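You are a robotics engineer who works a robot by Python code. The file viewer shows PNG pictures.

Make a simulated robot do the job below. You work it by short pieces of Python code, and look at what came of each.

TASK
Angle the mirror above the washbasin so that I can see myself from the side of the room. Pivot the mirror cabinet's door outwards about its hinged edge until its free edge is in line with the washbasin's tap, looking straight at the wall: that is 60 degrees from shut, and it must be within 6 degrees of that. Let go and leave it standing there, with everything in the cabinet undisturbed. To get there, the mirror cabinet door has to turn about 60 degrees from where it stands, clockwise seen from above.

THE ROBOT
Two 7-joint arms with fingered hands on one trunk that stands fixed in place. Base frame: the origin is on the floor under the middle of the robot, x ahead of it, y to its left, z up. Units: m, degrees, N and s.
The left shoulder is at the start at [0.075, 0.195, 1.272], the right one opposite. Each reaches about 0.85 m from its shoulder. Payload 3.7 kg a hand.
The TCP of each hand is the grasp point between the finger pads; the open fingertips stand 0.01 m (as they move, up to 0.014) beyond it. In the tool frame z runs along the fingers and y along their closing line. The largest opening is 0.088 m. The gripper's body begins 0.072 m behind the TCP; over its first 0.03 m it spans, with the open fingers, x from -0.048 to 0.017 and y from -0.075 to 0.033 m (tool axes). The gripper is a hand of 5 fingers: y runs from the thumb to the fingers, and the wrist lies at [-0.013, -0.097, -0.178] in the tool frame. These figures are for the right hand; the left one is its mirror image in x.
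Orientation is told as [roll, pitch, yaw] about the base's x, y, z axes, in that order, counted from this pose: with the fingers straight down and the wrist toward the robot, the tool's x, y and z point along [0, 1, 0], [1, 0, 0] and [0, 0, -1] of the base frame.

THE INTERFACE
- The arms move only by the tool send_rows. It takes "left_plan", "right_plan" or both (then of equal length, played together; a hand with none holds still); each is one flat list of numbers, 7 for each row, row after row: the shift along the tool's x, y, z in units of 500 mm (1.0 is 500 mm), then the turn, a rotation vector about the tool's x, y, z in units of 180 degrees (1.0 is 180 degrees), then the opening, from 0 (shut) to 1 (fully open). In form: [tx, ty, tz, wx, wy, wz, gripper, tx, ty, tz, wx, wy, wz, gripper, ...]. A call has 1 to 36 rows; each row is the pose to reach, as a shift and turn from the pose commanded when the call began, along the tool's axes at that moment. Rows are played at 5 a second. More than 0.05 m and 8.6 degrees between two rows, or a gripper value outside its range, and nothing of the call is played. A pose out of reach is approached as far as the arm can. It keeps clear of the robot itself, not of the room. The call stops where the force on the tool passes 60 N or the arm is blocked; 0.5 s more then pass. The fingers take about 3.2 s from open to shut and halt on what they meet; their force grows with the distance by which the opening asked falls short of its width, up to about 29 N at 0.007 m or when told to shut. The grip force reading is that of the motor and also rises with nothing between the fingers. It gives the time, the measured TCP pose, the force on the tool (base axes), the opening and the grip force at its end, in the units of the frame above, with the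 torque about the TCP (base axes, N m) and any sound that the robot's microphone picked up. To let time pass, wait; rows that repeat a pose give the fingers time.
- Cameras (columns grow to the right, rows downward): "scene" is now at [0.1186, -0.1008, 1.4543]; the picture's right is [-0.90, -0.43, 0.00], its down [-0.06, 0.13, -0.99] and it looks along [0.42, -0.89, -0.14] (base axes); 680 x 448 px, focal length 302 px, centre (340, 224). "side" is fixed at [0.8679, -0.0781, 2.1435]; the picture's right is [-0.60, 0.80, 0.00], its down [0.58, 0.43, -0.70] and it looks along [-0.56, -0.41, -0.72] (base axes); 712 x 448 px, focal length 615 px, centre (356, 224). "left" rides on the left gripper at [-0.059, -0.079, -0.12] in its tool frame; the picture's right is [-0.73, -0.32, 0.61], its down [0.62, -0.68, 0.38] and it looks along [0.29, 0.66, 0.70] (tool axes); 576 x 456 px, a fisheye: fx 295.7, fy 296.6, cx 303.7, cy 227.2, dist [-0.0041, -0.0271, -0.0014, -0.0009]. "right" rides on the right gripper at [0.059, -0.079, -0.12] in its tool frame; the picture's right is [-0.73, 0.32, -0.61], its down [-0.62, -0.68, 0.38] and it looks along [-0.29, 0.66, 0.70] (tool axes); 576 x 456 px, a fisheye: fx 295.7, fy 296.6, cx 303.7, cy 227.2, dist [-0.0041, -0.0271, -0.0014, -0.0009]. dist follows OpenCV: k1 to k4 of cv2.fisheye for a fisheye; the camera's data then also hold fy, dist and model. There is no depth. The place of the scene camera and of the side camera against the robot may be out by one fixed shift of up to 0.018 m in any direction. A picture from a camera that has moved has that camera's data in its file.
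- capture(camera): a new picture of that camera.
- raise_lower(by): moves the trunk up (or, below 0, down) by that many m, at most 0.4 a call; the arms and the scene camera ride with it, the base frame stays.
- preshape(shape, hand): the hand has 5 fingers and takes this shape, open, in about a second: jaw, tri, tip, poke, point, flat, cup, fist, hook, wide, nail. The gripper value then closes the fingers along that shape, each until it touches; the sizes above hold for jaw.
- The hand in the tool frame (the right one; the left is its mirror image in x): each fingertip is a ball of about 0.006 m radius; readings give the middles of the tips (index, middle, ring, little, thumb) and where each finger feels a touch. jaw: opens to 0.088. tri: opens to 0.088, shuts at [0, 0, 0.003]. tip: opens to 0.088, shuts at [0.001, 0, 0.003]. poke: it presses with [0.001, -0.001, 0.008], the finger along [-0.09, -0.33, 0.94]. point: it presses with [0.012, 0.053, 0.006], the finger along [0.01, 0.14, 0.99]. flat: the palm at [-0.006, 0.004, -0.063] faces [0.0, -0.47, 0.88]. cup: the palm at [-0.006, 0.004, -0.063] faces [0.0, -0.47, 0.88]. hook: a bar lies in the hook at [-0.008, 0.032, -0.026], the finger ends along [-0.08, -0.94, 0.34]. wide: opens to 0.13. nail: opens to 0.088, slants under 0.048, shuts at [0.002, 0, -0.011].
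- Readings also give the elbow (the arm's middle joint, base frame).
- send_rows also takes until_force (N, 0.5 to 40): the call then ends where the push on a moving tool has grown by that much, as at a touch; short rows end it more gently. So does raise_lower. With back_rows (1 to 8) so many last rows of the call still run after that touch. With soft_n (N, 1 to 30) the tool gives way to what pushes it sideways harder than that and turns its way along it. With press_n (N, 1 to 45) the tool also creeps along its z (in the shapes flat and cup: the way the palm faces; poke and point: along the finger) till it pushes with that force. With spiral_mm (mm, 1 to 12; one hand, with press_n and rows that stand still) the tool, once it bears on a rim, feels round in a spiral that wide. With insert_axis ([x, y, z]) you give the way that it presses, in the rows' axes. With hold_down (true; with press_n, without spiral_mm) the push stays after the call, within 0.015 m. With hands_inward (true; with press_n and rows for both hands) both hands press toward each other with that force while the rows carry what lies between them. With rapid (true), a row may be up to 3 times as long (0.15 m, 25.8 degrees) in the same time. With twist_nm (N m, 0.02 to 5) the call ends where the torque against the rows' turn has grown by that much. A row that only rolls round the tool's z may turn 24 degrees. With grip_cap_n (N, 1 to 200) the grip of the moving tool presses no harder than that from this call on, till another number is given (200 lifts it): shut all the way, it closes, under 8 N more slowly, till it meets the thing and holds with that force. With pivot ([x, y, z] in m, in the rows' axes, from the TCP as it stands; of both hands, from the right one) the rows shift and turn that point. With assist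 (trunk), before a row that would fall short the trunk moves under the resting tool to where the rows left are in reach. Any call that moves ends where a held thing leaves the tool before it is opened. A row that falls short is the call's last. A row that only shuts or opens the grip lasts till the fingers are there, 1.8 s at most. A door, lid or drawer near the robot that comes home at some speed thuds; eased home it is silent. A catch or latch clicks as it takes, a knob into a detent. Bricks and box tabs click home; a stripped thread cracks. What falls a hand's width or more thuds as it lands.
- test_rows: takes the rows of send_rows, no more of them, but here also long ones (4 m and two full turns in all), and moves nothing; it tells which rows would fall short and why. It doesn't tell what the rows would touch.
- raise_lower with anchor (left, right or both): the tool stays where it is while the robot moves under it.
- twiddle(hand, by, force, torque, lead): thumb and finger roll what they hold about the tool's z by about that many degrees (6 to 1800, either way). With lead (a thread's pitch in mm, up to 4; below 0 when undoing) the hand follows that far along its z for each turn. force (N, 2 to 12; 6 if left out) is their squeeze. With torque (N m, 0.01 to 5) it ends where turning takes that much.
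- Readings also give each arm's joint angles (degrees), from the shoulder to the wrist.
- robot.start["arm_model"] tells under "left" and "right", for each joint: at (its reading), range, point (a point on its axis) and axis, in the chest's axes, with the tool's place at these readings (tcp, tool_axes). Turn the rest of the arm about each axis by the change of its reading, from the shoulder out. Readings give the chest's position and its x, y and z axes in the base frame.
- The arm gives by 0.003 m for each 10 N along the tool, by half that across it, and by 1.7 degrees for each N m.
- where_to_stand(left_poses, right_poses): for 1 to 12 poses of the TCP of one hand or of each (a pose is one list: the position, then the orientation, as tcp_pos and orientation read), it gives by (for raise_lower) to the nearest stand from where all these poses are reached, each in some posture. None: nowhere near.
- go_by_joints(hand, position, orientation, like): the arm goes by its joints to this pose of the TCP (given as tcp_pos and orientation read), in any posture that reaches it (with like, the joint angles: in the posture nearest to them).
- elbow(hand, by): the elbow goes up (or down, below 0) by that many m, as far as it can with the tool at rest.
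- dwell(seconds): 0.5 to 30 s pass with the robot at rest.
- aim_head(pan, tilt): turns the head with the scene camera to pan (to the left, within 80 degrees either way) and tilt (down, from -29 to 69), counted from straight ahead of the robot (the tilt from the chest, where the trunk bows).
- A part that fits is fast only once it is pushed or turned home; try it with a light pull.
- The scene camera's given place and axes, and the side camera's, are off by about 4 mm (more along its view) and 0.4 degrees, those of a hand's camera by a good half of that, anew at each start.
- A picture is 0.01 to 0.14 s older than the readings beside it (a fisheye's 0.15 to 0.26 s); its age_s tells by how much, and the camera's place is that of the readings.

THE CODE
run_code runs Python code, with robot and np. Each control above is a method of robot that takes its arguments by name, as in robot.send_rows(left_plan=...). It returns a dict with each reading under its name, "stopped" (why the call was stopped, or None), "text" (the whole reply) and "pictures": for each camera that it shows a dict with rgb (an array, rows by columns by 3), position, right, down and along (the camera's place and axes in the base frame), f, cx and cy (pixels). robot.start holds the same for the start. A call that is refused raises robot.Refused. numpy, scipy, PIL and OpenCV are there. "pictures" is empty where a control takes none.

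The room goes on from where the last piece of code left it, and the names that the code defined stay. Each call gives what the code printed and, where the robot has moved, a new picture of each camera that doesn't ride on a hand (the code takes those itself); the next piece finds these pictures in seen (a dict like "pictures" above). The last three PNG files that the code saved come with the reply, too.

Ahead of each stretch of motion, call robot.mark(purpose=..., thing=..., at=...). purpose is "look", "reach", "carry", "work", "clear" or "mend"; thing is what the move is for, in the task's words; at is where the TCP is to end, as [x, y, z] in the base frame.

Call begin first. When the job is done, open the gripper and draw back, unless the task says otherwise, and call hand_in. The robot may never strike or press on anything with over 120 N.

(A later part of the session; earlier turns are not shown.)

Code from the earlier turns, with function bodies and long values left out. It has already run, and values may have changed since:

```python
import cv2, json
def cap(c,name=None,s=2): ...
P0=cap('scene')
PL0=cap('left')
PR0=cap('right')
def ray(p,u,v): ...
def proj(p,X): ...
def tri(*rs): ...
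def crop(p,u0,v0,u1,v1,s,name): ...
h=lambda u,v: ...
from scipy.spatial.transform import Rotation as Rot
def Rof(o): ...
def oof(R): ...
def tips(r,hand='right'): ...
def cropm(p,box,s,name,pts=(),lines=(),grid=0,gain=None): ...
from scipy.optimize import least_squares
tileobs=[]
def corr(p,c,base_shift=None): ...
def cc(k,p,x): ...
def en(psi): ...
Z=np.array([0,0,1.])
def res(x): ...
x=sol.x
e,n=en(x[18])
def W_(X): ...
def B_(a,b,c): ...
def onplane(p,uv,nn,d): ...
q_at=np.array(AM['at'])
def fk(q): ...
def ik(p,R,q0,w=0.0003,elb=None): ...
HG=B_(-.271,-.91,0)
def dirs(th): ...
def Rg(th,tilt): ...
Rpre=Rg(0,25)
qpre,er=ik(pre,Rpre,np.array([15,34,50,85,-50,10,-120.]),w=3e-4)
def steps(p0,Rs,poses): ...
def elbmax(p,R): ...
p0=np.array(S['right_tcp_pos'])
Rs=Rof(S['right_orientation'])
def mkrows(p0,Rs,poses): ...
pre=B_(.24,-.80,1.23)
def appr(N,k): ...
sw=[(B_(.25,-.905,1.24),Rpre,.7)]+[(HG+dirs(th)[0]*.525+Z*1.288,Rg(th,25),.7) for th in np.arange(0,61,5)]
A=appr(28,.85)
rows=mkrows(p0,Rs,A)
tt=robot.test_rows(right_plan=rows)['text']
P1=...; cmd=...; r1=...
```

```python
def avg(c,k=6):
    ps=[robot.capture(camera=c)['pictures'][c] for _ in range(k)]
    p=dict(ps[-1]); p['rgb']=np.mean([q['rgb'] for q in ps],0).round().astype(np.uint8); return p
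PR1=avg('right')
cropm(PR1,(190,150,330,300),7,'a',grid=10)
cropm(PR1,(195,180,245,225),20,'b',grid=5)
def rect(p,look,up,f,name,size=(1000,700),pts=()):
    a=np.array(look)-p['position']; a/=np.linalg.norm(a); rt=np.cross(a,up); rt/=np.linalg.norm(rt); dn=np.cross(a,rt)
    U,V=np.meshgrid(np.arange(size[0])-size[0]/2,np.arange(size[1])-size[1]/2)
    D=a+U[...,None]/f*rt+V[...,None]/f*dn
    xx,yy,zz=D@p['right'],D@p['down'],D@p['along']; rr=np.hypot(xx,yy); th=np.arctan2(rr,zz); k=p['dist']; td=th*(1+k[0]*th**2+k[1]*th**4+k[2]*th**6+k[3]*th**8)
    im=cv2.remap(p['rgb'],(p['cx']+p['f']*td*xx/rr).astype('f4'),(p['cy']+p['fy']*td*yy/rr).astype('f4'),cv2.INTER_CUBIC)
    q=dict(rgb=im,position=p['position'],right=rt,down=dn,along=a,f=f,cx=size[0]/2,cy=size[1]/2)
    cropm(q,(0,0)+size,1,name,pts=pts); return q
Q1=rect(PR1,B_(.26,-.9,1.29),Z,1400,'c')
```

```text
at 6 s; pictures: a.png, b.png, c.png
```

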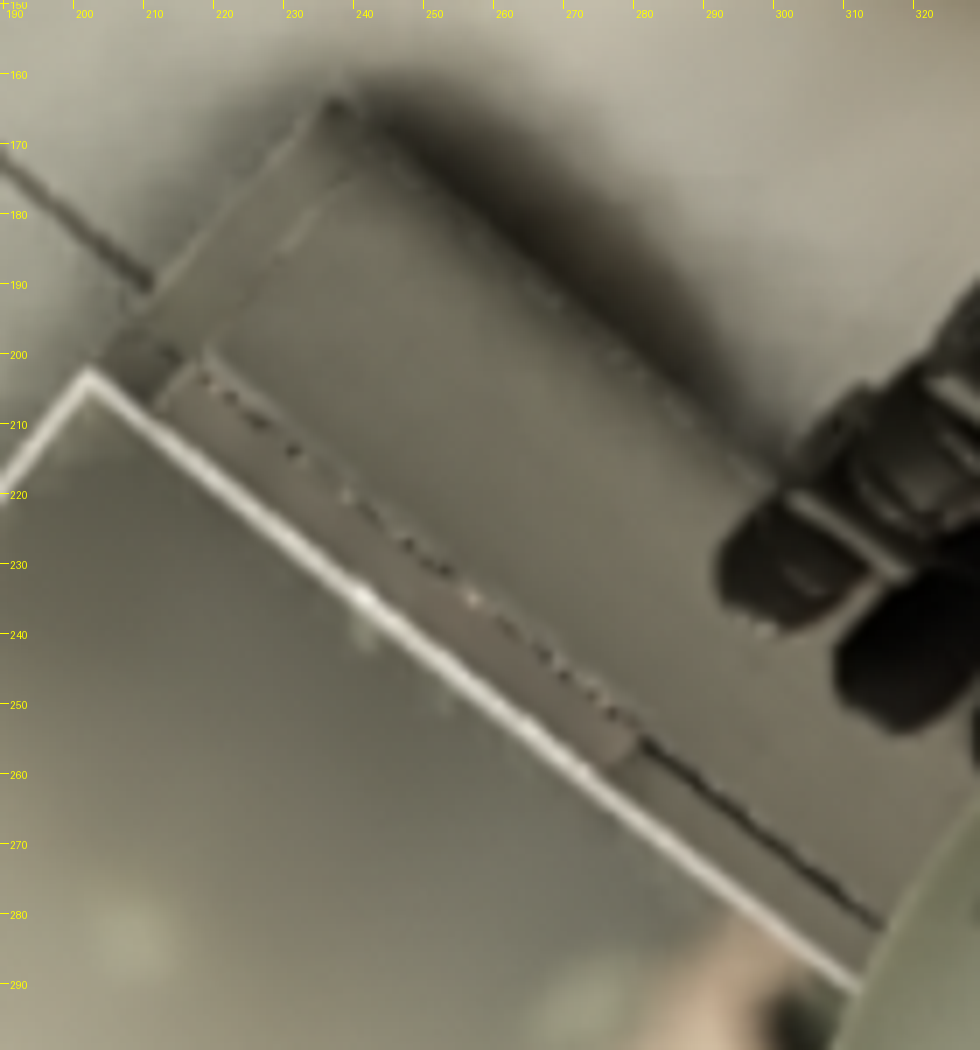

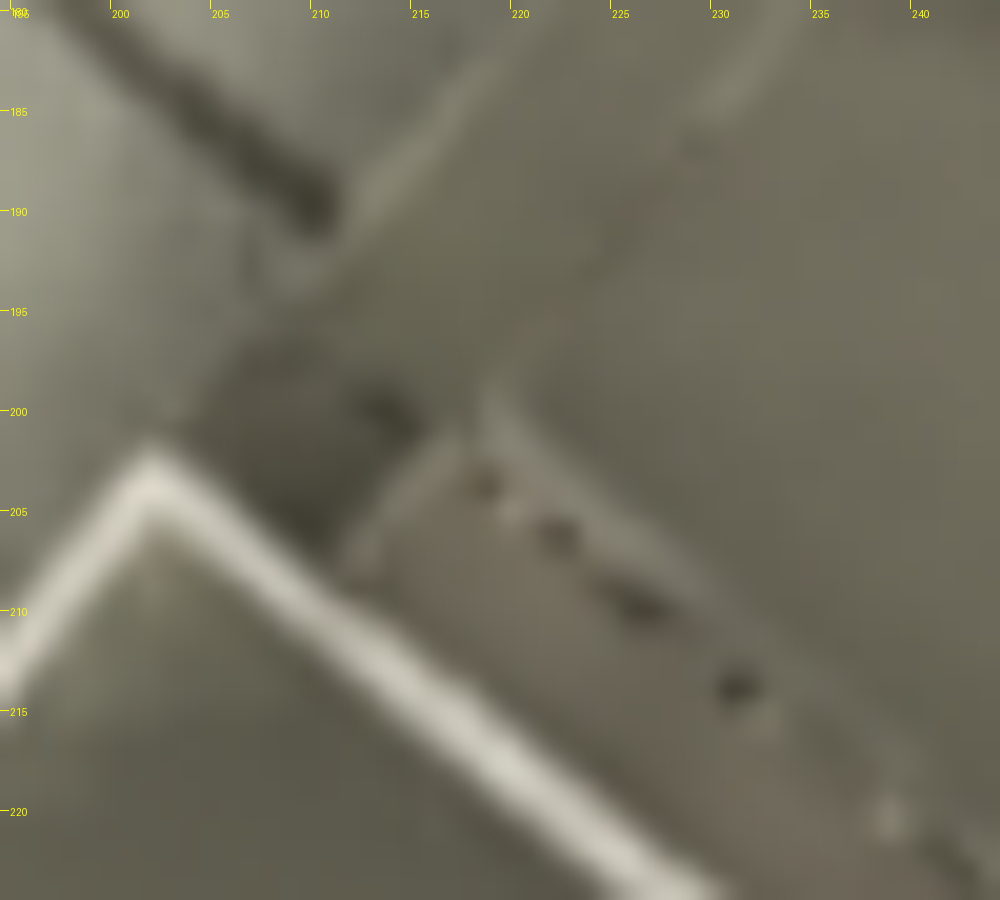

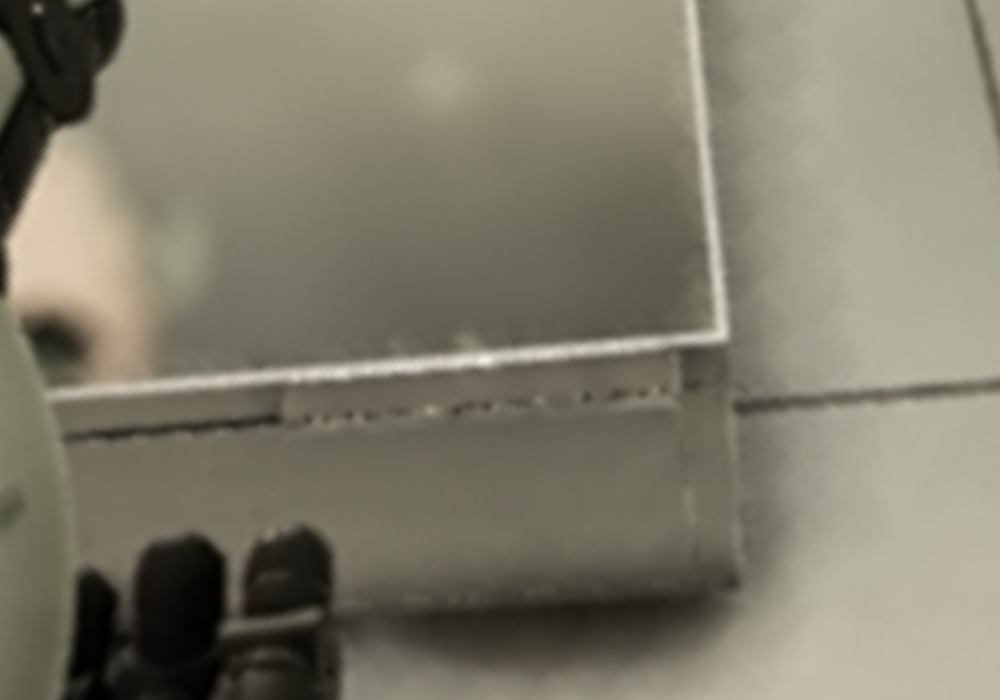

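```python
for (i,j,u,v) in [(2,0,508,68),(2,1,326,298),(2,2,226,474),(2,3,179,586),(2,4,156,656)]: tileobs.append(('r',PR1,i,j,h(u,v)))
def res2(x):
    r=list(res(x)); psi,nw,e0,z0,W,H,nd,eL,eR,zb=x[18:28]; e,n=en(psi)
    r+=list((proj(cc('r',PR1,x),e*eR+n*nd+Z*zb)-(202,202))/.6)
    return np.array(r)
sol=least_squares(res2,x); x=sol.x; sd=np.sqrt(np.diag(np.linalg.inv(sol.jac.T@sol.jac)))
print(sol.cost,np.abs(sol.fun).max()); print(x[:18].reshape(3,6)); print(np.degrees(x[18]),np.degrees(sd[18])); print(x[19:],sd[19:])
e,n=en(x[18])
Ps=cc('s',P0,x);Pr=cc('r',PR0,x);Pl=cc('l',PL0,x);Pr1=cc('r',PR1,x);Ps1=cc('s',P1,x)
X,er=tri(ray(Ps,354.5,243.2),ray(Pr,438.8,383.6),ray(Pr1,217.3,202.3));print('tab low right',W_(X),er)
X,er=tri(ray(Ps,326.9,245.5),ray(Pr1,280.5,254));print('tab low left',W_(X),er); zt=X[2]
print('tab front/back bottom edge',W_(onplane(Pr1,(222.5,206.3),Z,zt)),W_(onplane(Pr1,(224.3,203.8),Z,zt)))
print('gap',W_(onplane(Pr1,(300,270),Z,x[27])),'front',W_(onplane(Pr1,(300,280),Z,x[27])),'back corner',W_(onplane(Pr1,(237,163.5),Z,x[27])),W_(onplane(Pr1,(237,163.5),n,x[19])))
print('top',W_(onplane(Pr1,h(169,774),n,x[24])))
X,er=tri(ray(Ps,256.5,377.3),ray(Pl,566,131));print('tap lever',W_(X),er)
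cropm(Pr1,(190,150,400,380),5,'a',pts=tips(r1),grid=10)
cropm(Ps1,(310,230,390,310),10,'b',pts=tips(r1),grid=10)
```

```text
15.20742732987675 1.5169584797472453
[[-0.0019  0.012   0.0077 -0.0099 -0.0031  0.0084]
 [-0.0017  0.0013  0.     -0.0071  0.0019 -0.0021]
 [ 0.0034  0.0001 -0.0021 -0.0003  0.0011  0.0031]]
225.13418939994875 0.12952028906996985
[-1.0471 -0.3992  1.1498  0.3997  0.1999 -0.9103 -0.2753  0.303   1.2924] [0.0036 0.0037 0.0012 0.0018 0.0009 0.0029 0.0029 0.0023 0.0009]
tab low right [ 0.2925 -0.9071  1.2807] [0.0008, 0.0003, 0.0008]
tab low left [ 0.2143 -0.9095  1.2809] [0.0008, 0.0008]
tab front/back bottom edge [ 0.2858 -0.9086  1.2809] [ 0.2857 -0.9145  1.2809]
gap [ 0.1802 -0.9288  1.2924] front [ 0.1792 -0.9122  1.2924] back corner [ 0.3027 -1.0455  1.2924] [ 0.3028 -1.0471  1.293 ]
top [ 0.3013 -0.9103  1.9515]
tap lever [ 0.0139 -0.9457  0.9142] [0.0, 0.0]
at 6 s; pictures: a.png, b.png
```

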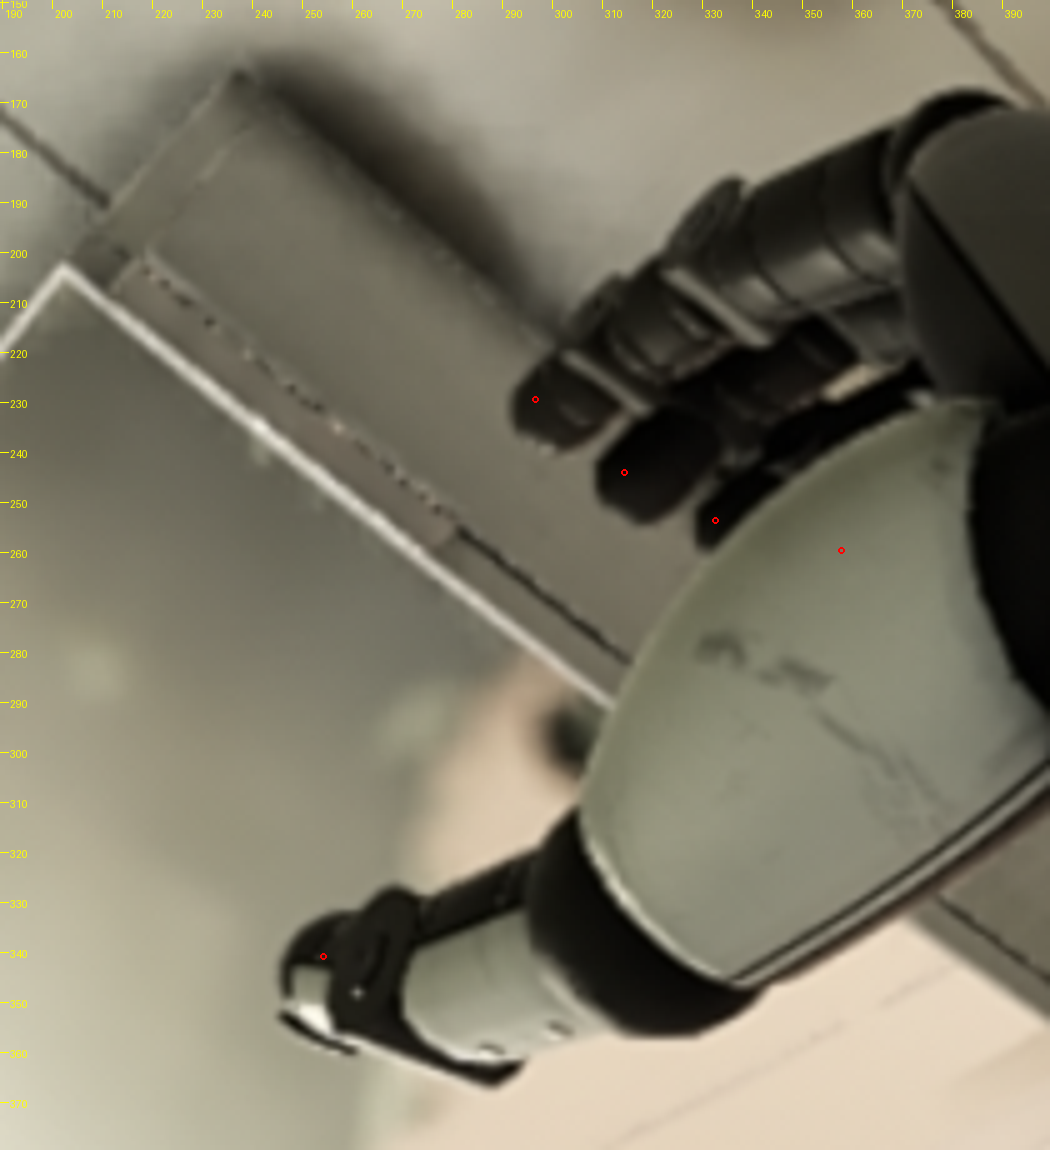

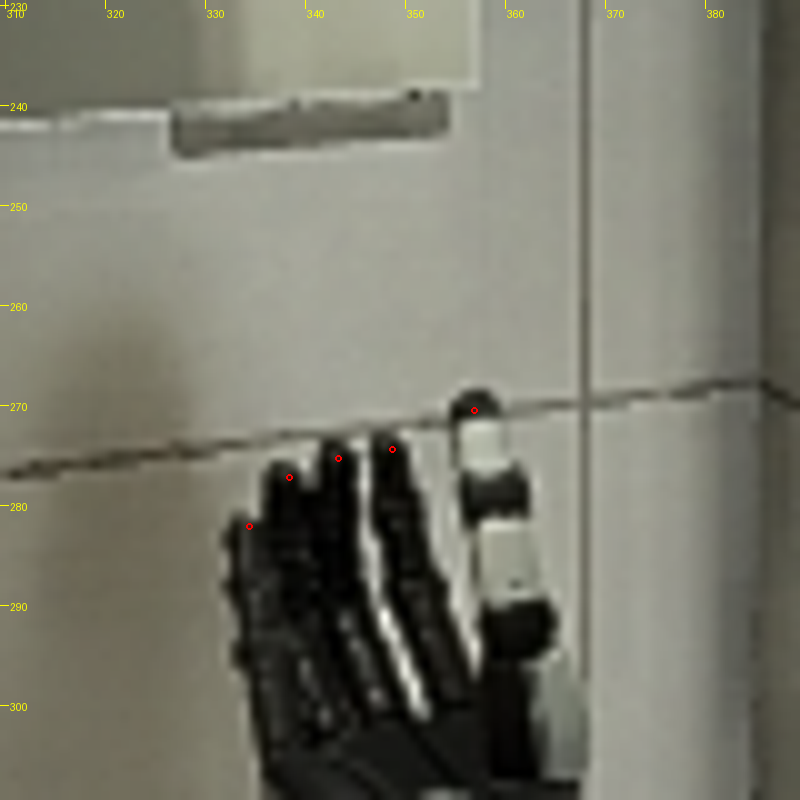

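```python
TILT=20
HG=B_(-.272,-.919,0)
G0=B_(.261,-.911,1.2855); RG=Rg(0,TILT)
def swing(th,G=None,R=None,th0=0):
    G=G0 if G is None else G; R=RG if R is None else R
    Rz=Rot.from_euler('z',-(th-th0),degrees=True).as_matrix(); return HG+Rz@(G-HG),Rz@R
pc,Rc=cmd; C=B_(.261,-.915,1.232); N=12; A=[]
w=Rot.from_matrix(Rc.T@RG).as_rotvec()
for s in np.linspace(0,1,N+1)[1:]:
    t=.5-.5*np.cos(np.pi*s)
    A.append(((1-t)**2*pc+2*t*(1-t)*C+t*t*G0,Rc@Rot.from_rotvec(w*t).as_matrix(),.7-.3*t))
for p,R,g in A: print(W_(p+R@[0,g*.044+.006,.004]),W_(p+R@[0,-g*.044-.006,.004]))
print(robot.test_rows(right_plan=mkrows(pc,Rc,A+[swing(t)+(0.,) for t in np.arange(3,64,3)]))['text'])
```

```text
[ 0.2424 -0.8382  1.2183] [ 0.2423 -0.7719  1.2491]
[ 0.2443 -0.8487  1.2191] [ 0.2442 -0.7835  1.2491]
[ 0.247  -0.8642  1.221 ] [ 0.2469 -0.8006  1.2497]
[ 0.2502 -0.882   1.2244] [ 0.2501 -0.8207  1.2514]
[ 0.2534 -0.8996  1.2297] [ 0.2533 -0.8409  1.2548]
[ 0.2562 -0.9146  1.237 ] [ 0.2562 -0.8587  1.2601]
[ 0.2584 -0.9255  1.246 ] [ 0.2583 -0.8726  1.2672]
[ 0.2598 -0.9321  1.2559] [ 0.2598 -0.8819  1.2754]
[ 0.2606 -0.9349  1.2656] [ 0.2606 -0.8871  1.2837]
[ 0.2609 -0.9353  1.2738] [ 0.2609 -0.8894  1.2908]
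[ 0.261  -0.9349  1.2793] [ 0.261  -0.8901  1.2956]
[ 0.261  -0.9345  1.2812] [ 0.261  -0.8902  1.2973]
every row is in reach
right fingertips at the last pose, as now bent (base frame): [[0.322, -0.317, 1.277], [0.336, -0.32, 1.276], [0.349, -0.325, 1.273], [0.361, -0.325, 1.263], [0.348, -0.252, 1.301]]
at 6 s; pictures: scene, side
```

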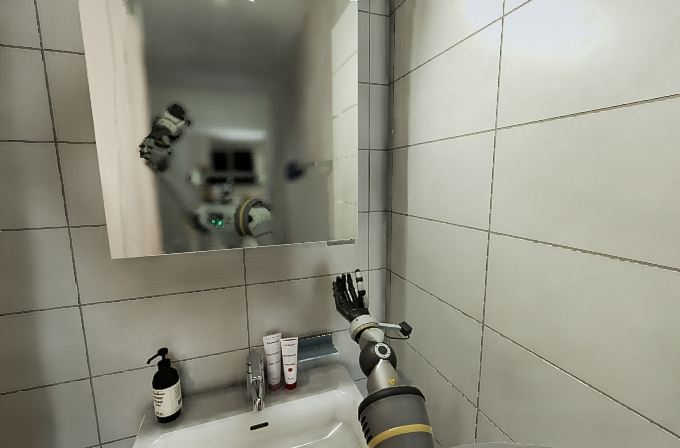

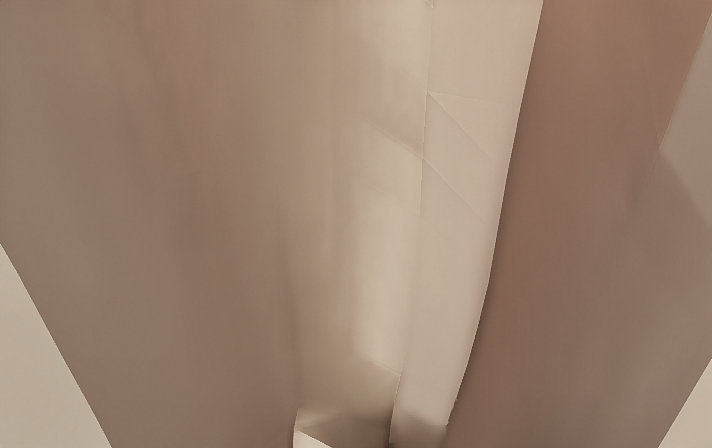

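```python
def show(r):
    print('\n'.join(l for l in r['text'].split('\n') if not l.startswith('left') and not l.startswith('chest') and not l.startswith('trunk')))
    print('W tcp',W_(r['right_tcp_pos']),'elbow',W_(r['right_elbow']),'F',W_(r['right_ft_force'])); print(np.array([W_(t) for t in tips(r)]))
robot.mark(purpose='reach',thing="mirror cabinet door",at=[float(v) for v in G0])
r=robot.send_rows(right_plan=mkrows(pc,Rc,A)); cmd=A[-1][:2]; show(r); r2=r
PR2=avg('right'); Pr2=cc('r',PR2,x)
tabpts=[B_(.293,-.909,1.2807),B_(.214,-.909,1.2807),B_(.303,-.9103,1.2924)]
Q2=rect(Pr2,B_(.26,-.91,1.285),Z,1000,'c',pts=tabpts+list(tips(r)))
cropm(cc('s',robot.capture(camera='scene')['pictures']['scene'],x),(305,215,385,285),10,'b',pts=tips(r),grid=10)
```

```text
t: 9.1
right_tcp_pos: [0.4614, -0.8266, 1.2871]
right_orientation: [179.9, 20.1, -44.9]
right_ft_force: [0.4, -0.7, -0.2]
right_torque: [-0.01, 0.02, 0.02]
right_width: 0.036
right_finger_force: 0.1
right_shape: jaw
right_fingertips: [[0.0052, 0.0227, 0.0031], [-0.0086, 0.0247, 0.0032], [-0.0234, 0.024, 0.0], [-0.0359, 0.0256, -0.0096], [-0.0002, -0.0245, 0.0021]]
right_joint angles: [47.0, 39.9, 58.3, 51.8, -65.8, 29.4, -123.7]
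right_elbow: [0.2467, -0.4288, 1.1059]
right joints allow a turn about the tool's z of: [40.0, -30.0]
head pan, tilt: [-64.6, 8.2]
W tcp [ 0.2604 -0.9101  1.2871] elbow [ 0.1299 -0.4773  1.1059] F [ 0.214  -0.7773 -0.2   ]
[[ 0.2656 -0.9325  1.2822]
 [ 0.2518 -0.9344  1.2816]
 [ 0.237  -0.9327  1.2788]
 [ 0.2245 -0.9309  1.2692]
 [ 0.2602 -0.8879  1.2975]]
at 9 s; pictures: scene, side, c.png, b.png
```

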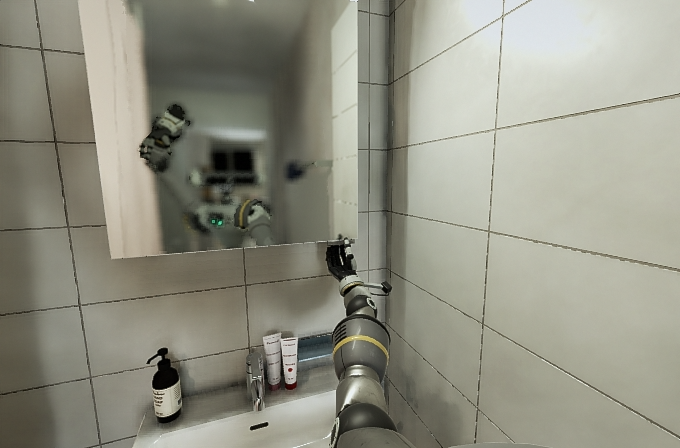

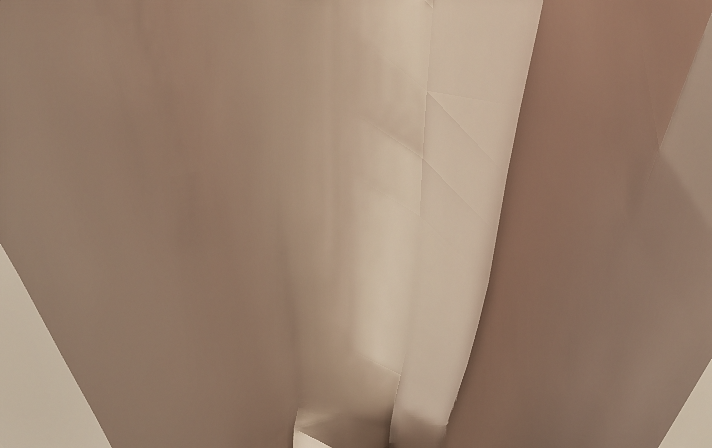

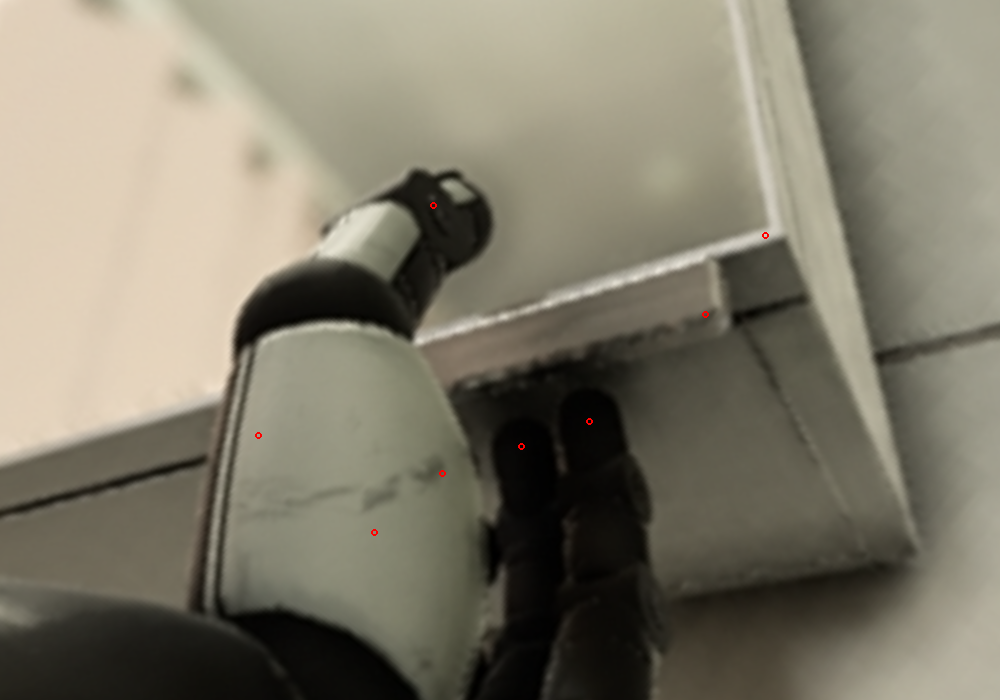

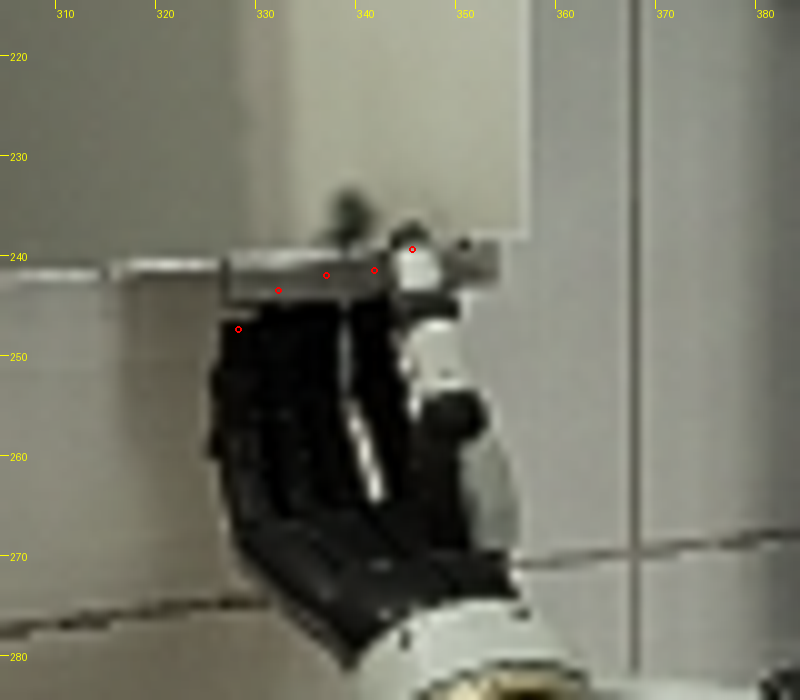

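```python
pc,Rc=cmd; G1=pc+B_(0,-.0007,-.0018)
robot.mark(purpose='reach',thing="mirror cabinet door",at=[float(v) for v in G1])
r=robot.send_rows(right_plan=mkrows(pc,Rc,[(G1,Rc,.3),(G1,Rc,0.)]),grip_cap_n=22); cmd=(G1,Rc); show(r); r3=r
PR3=avg('right',3); Pr3=cc('r',PR3,x)
Q3=rect(Pr3,B_(.26,-.91,1.285),Z,1000,'c',pts=tabpts+list(tips(r)))
```

```text
t: 11.4
right_tcp_pos: [0.4627, -0.8268, 1.2864]
right_orientation: [179.8, 20.1, -45.0]
right_ft_force: [0.8, -0.9, -0.2]
right_torque: [-0.05, -0.02, -0.07]
right_width: 0.0004
right_finger_force: 21.4
right_shape: jaw
right_fingertips: [[0.0048, 0.0038, 0.0046], [-0.0099, 0.0048, 0.0033], [-0.0234, 0.0071, -0.0002], [-0.0361, 0.0006, -0.0095], [0.0007, -0.0081, 0.0017]]
right_touch: [[0.0049, 0.0017, 0.0023], [-0.01, 0.0019, 0.002], [-0.0231, 0.0027, -0.0016], -, [0.0, -0.0046, 0.0031]]
right_joint angles: [47.5, 40.0, 58.7, 50.8, -65.5, 30.0, -124.9]
right_elbow: [0.2498, -0.4293, 1.1081]
right joints allow a turn about the tool's z of: [40.0, -30.0]
head pan, tilt: [-64.6, 8.2]
W tcp [ 0.2596 -0.9112  1.2864] elbow [ 0.128  -0.4799  1.1081] F [ 0.0735 -1.2019 -0.2   ]
[[ 0.2644 -0.9164  1.2894]
 [ 0.2497 -0.9169  1.2878]
 [ 0.2362 -0.9178  1.2837]
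 [ 0.2235 -0.9085  1.2772]
 [ 0.2603 -0.9042  1.2908]]
at 11 s; pictures: scene, side, c.png
```

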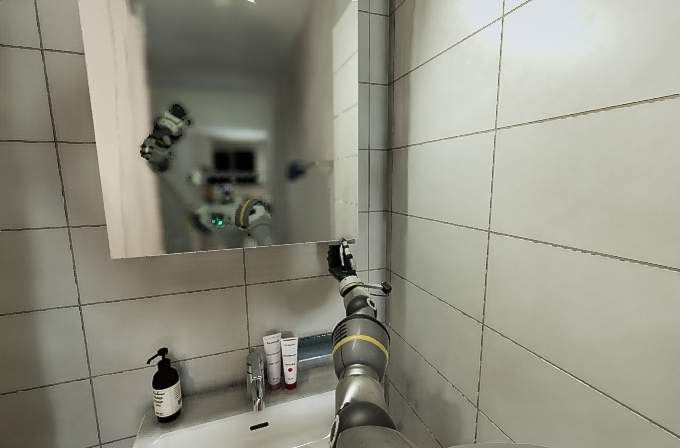

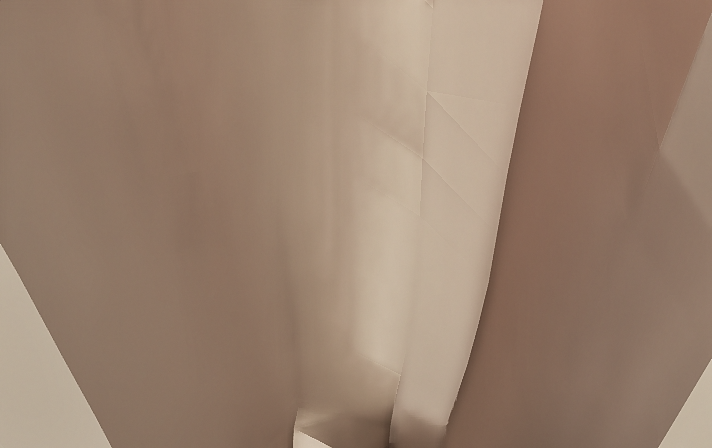

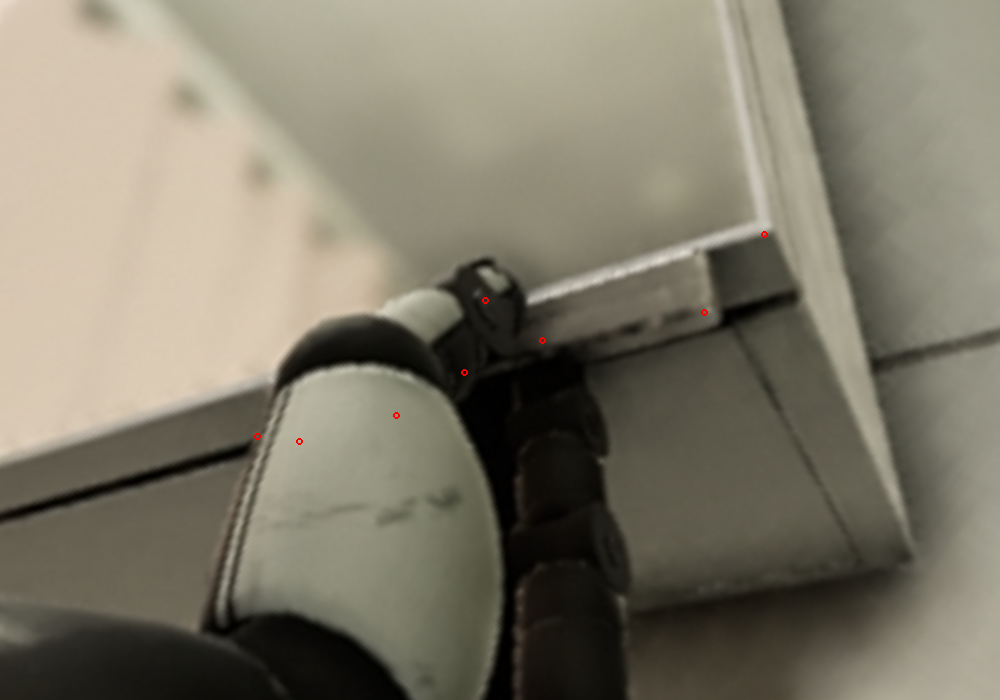

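```python
pc,Rc=cmd
def prof(N,a=4):
    v=np.minimum(1,np.minimum(np.arange(1,N+1),np.arange(N,0,-1))/(a+1.)); return np.cumsum(v)/v.sum()
A=[swing(30*s,G1,Rc)+(0.,) for s in prof(22)]
robot.mark(purpose='work',thing="mirror cabinet door",at=[float(v) for v in A[-1][0]])
r=robot.send_rows(right_plan=mkrows(pc,Rc,A),soft_n=5); cmd=A[-1][:2]; show(r); r4=r
print('planned',W_(cmd[0]),oof(cmd[1]))
PR4=cap('right'); P4=cap('scene')
```

```text
t: 16.2
right_tcp_pos: [0.3249, -0.5874, 1.2848]
right_orientation: [-179.7, 19.7, -74.8]
right_ft_force: [-2.4, -1.0, 1.0]
right_torque: [-0.08, 0.0, -0.11]
right_width: 0.0
right_finger_force: 21.3
right_shape: jaw
right_fingertips: [[0.0048, 0.0038, 0.0046], [-0.0099, 0.0048, 0.0033], [-0.0222, 0.0062, -0.0001], [-0.0361, 0.0006, -0.0095], [0.0015, -0.009, 0.0015]]
right_touch: [[0.0051, 0.0009, 0.0019], [-0.0098, 0.0022, 0.0029], [-0.0221, 0.0017, -0.0008], -, [0.001, -0.0059, 0.003]]
right_joint angles: [6.1, 14.7, 42.5, 124.3, -71.3, -33.7, -121.3]
right_elbow: [0.1011, -0.2974, 0.9551]
right joints allow a turn about the tool's z of: [360.0, -140.0]
head pan, tilt: [-64.6, 8.2]
W tcp [ 0.1871 -0.6447  1.2848] elbow [ 0.1395 -0.2815  0.9551] F [2.4018 0.9956 1.    ]
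[[ 0.1939 -0.6467  1.2878]
 [ 0.1814 -0.6545  1.2863]
 [ 0.1708 -0.6608  1.2827]
 [ 0.1545 -0.6605  1.2758]
 [ 0.1845 -0.637   1.2892]]
planned [ 0.1859 -0.6462  1.2837] [180.      20.     -74.8658]
at 16 s; pictures: scene, side, right.png, scene.png
```

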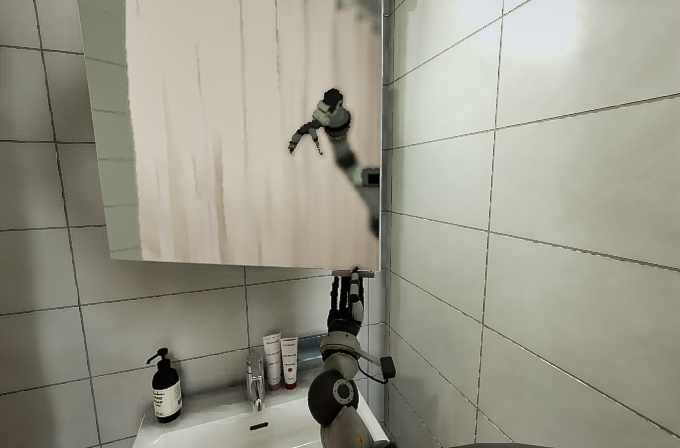

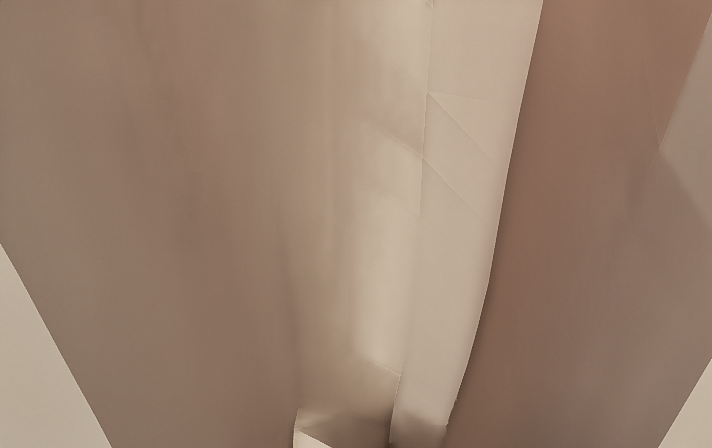

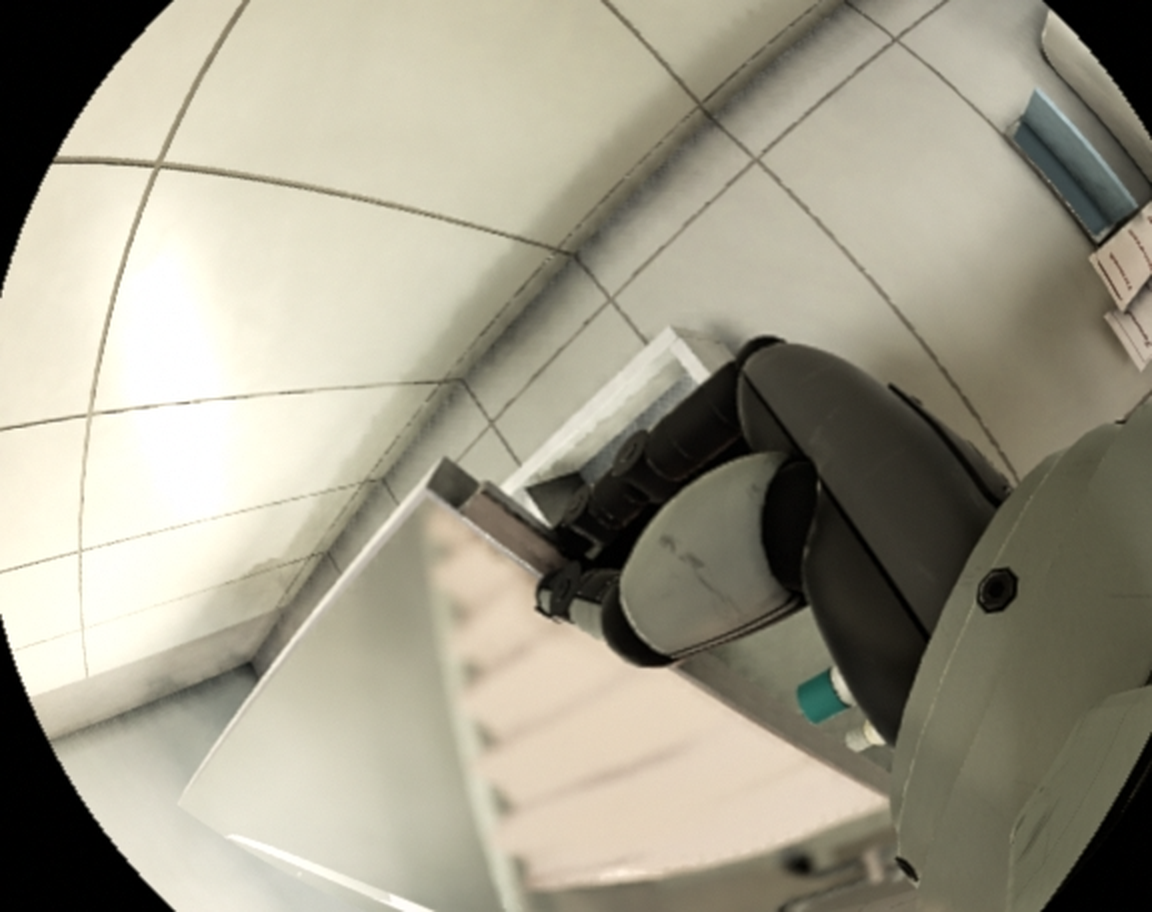

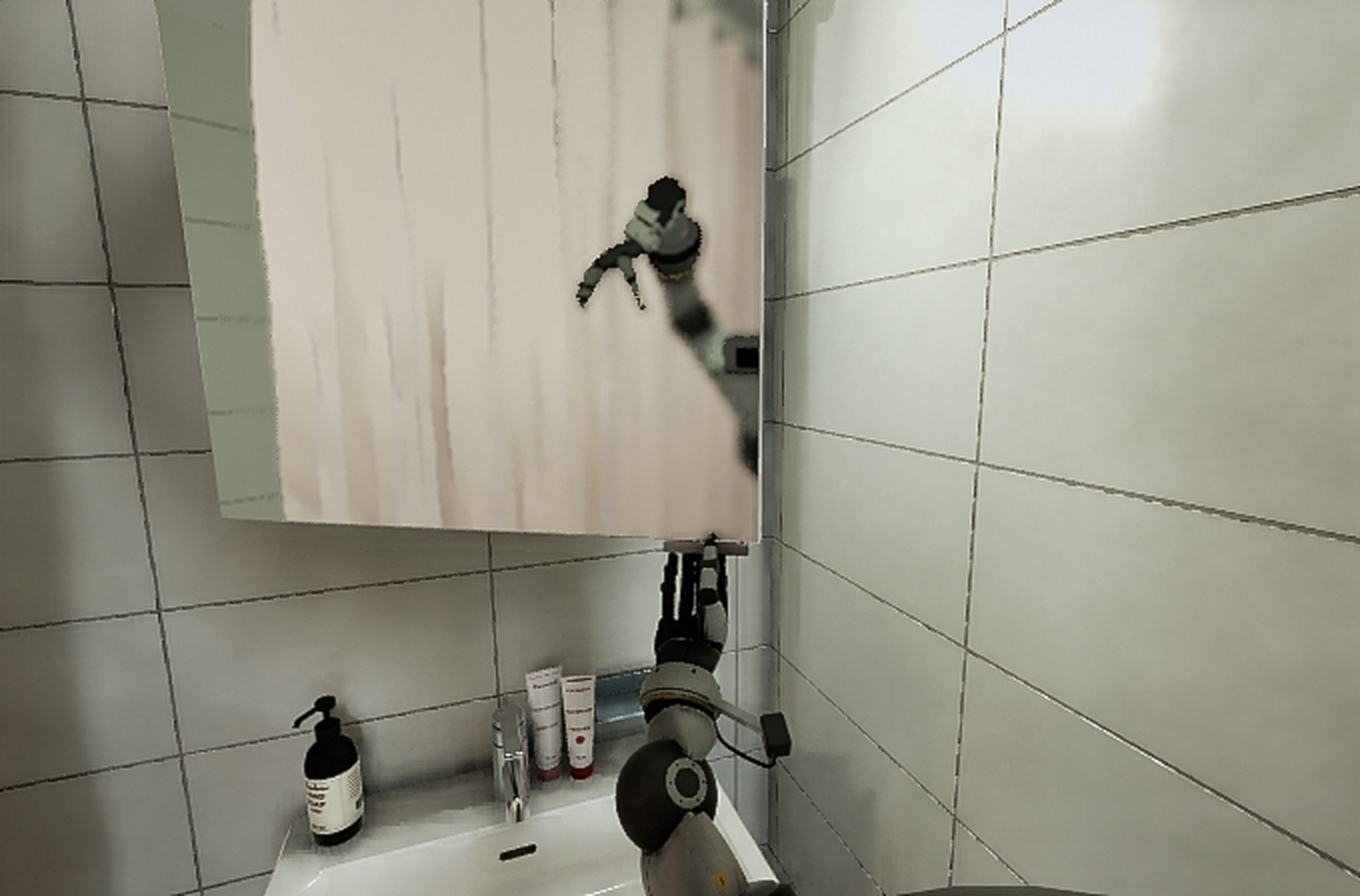

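```python
Ps4=cc('s',P4,x); a=W_(onplane(Ps4,h(222,518),Z,1.2924)); b=W_(onplane(Ps4,h(757,541),Z,1.2924)); print(a,b,np.degrees(np.arctan2(*(b-a)[[1,0]])),np.linalg.norm(b-a))
pc,Rc=cmd
A=[]
for s in prof(22):
    p,R=swing(29.8*s,pc,Rc); A.append((p+dirs(30+30*s)[0]*.003*s,R,0.))
rows=mkrows(pc,Rc,A); tt=robot.test_rows(right_plan=rows)['text']; print(tt)
if tt.startswith('every'):
    robot.mark(purpose='work',thing="mirror cabinet door",at=[float(v) for v in A[-1][0]])
    r=robot.send_rows(right_plan=rows,soft_n=5); cmd=A[-1][:2]; show(r); r5=r
    print('planned',W_(cmd[0]),oof(cmd[1]))
    PR5=cap('right'); P5=cap('scene'); PL5=cap('left')
```

```text
[-0.2752 -0.9103  1.2924] [ 0.226  -0.6267  1.2924] 29.50236580346518 0.5758203110339004
every row is in reach
right fingertips at the last pose, as now bent (base frame): [[0.32, -0.316, 1.287], [0.335, -0.32, 1.285], [0.346, -0.323, 1.282], [0.362, -0.319, 1.274], [0.328, -0.305, 1.289]]
t: 21.1
right_tcp_pos: [0.3256, -0.3124, 1.2839]
right_orientation: [-180.0, 19.8, -104.7]
right_ft_force: [-1.7, 0.2, 2.4]
right_torque: [-0.08, -0.03, -0.03]
right_width: 0.0
right_finger_force: 22.0
right_shape: jaw
right_fingertips: [[0.0046, 0.0032, 0.0042], [-0.0099, 0.0048, 0.0033], [-0.0233, 0.006, 0.0007], [-0.0361, 0.0006, -0.0095], [0.0005, -0.0085, 0.0019]]
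right_touch: [[0.0037, 0.001, 0.0004], [-0.0102, 0.0008, 0.0026], [-0.0228, 0.0021, -0.0003], -, [-0.0004, -0.0061, 0.0029]]
right_joint angles: [11.7, -13.7, 2.4, 129.8, -134.6, -67.3, -129.5]
right_elbow: [0.1422, -0.1156, 0.9553]
right joints allow a turn about the tool's z of: [50.0, -70.0]
head pan, tilt: [-64.6, 8.2]
W tcp [-0.0083 -0.4512  1.2839] elbow [-0.0184 -0.1823  0.9553] F [1.0575 1.346  2.4   ]
[[-0.0021 -0.4494  1.2868]
 [-0.0084 -0.4625  1.2854]
 [-0.0149 -0.4743  1.2825]
 [-0.0287 -0.481   1.2748]
 [-0.0144 -0.447   1.2886]]
planned [-0.0087 -0.4521  1.2837] [-180.       20.     -104.6658]
at 21 s; pictures: scene, side, right.png, scene.png, left.png
```

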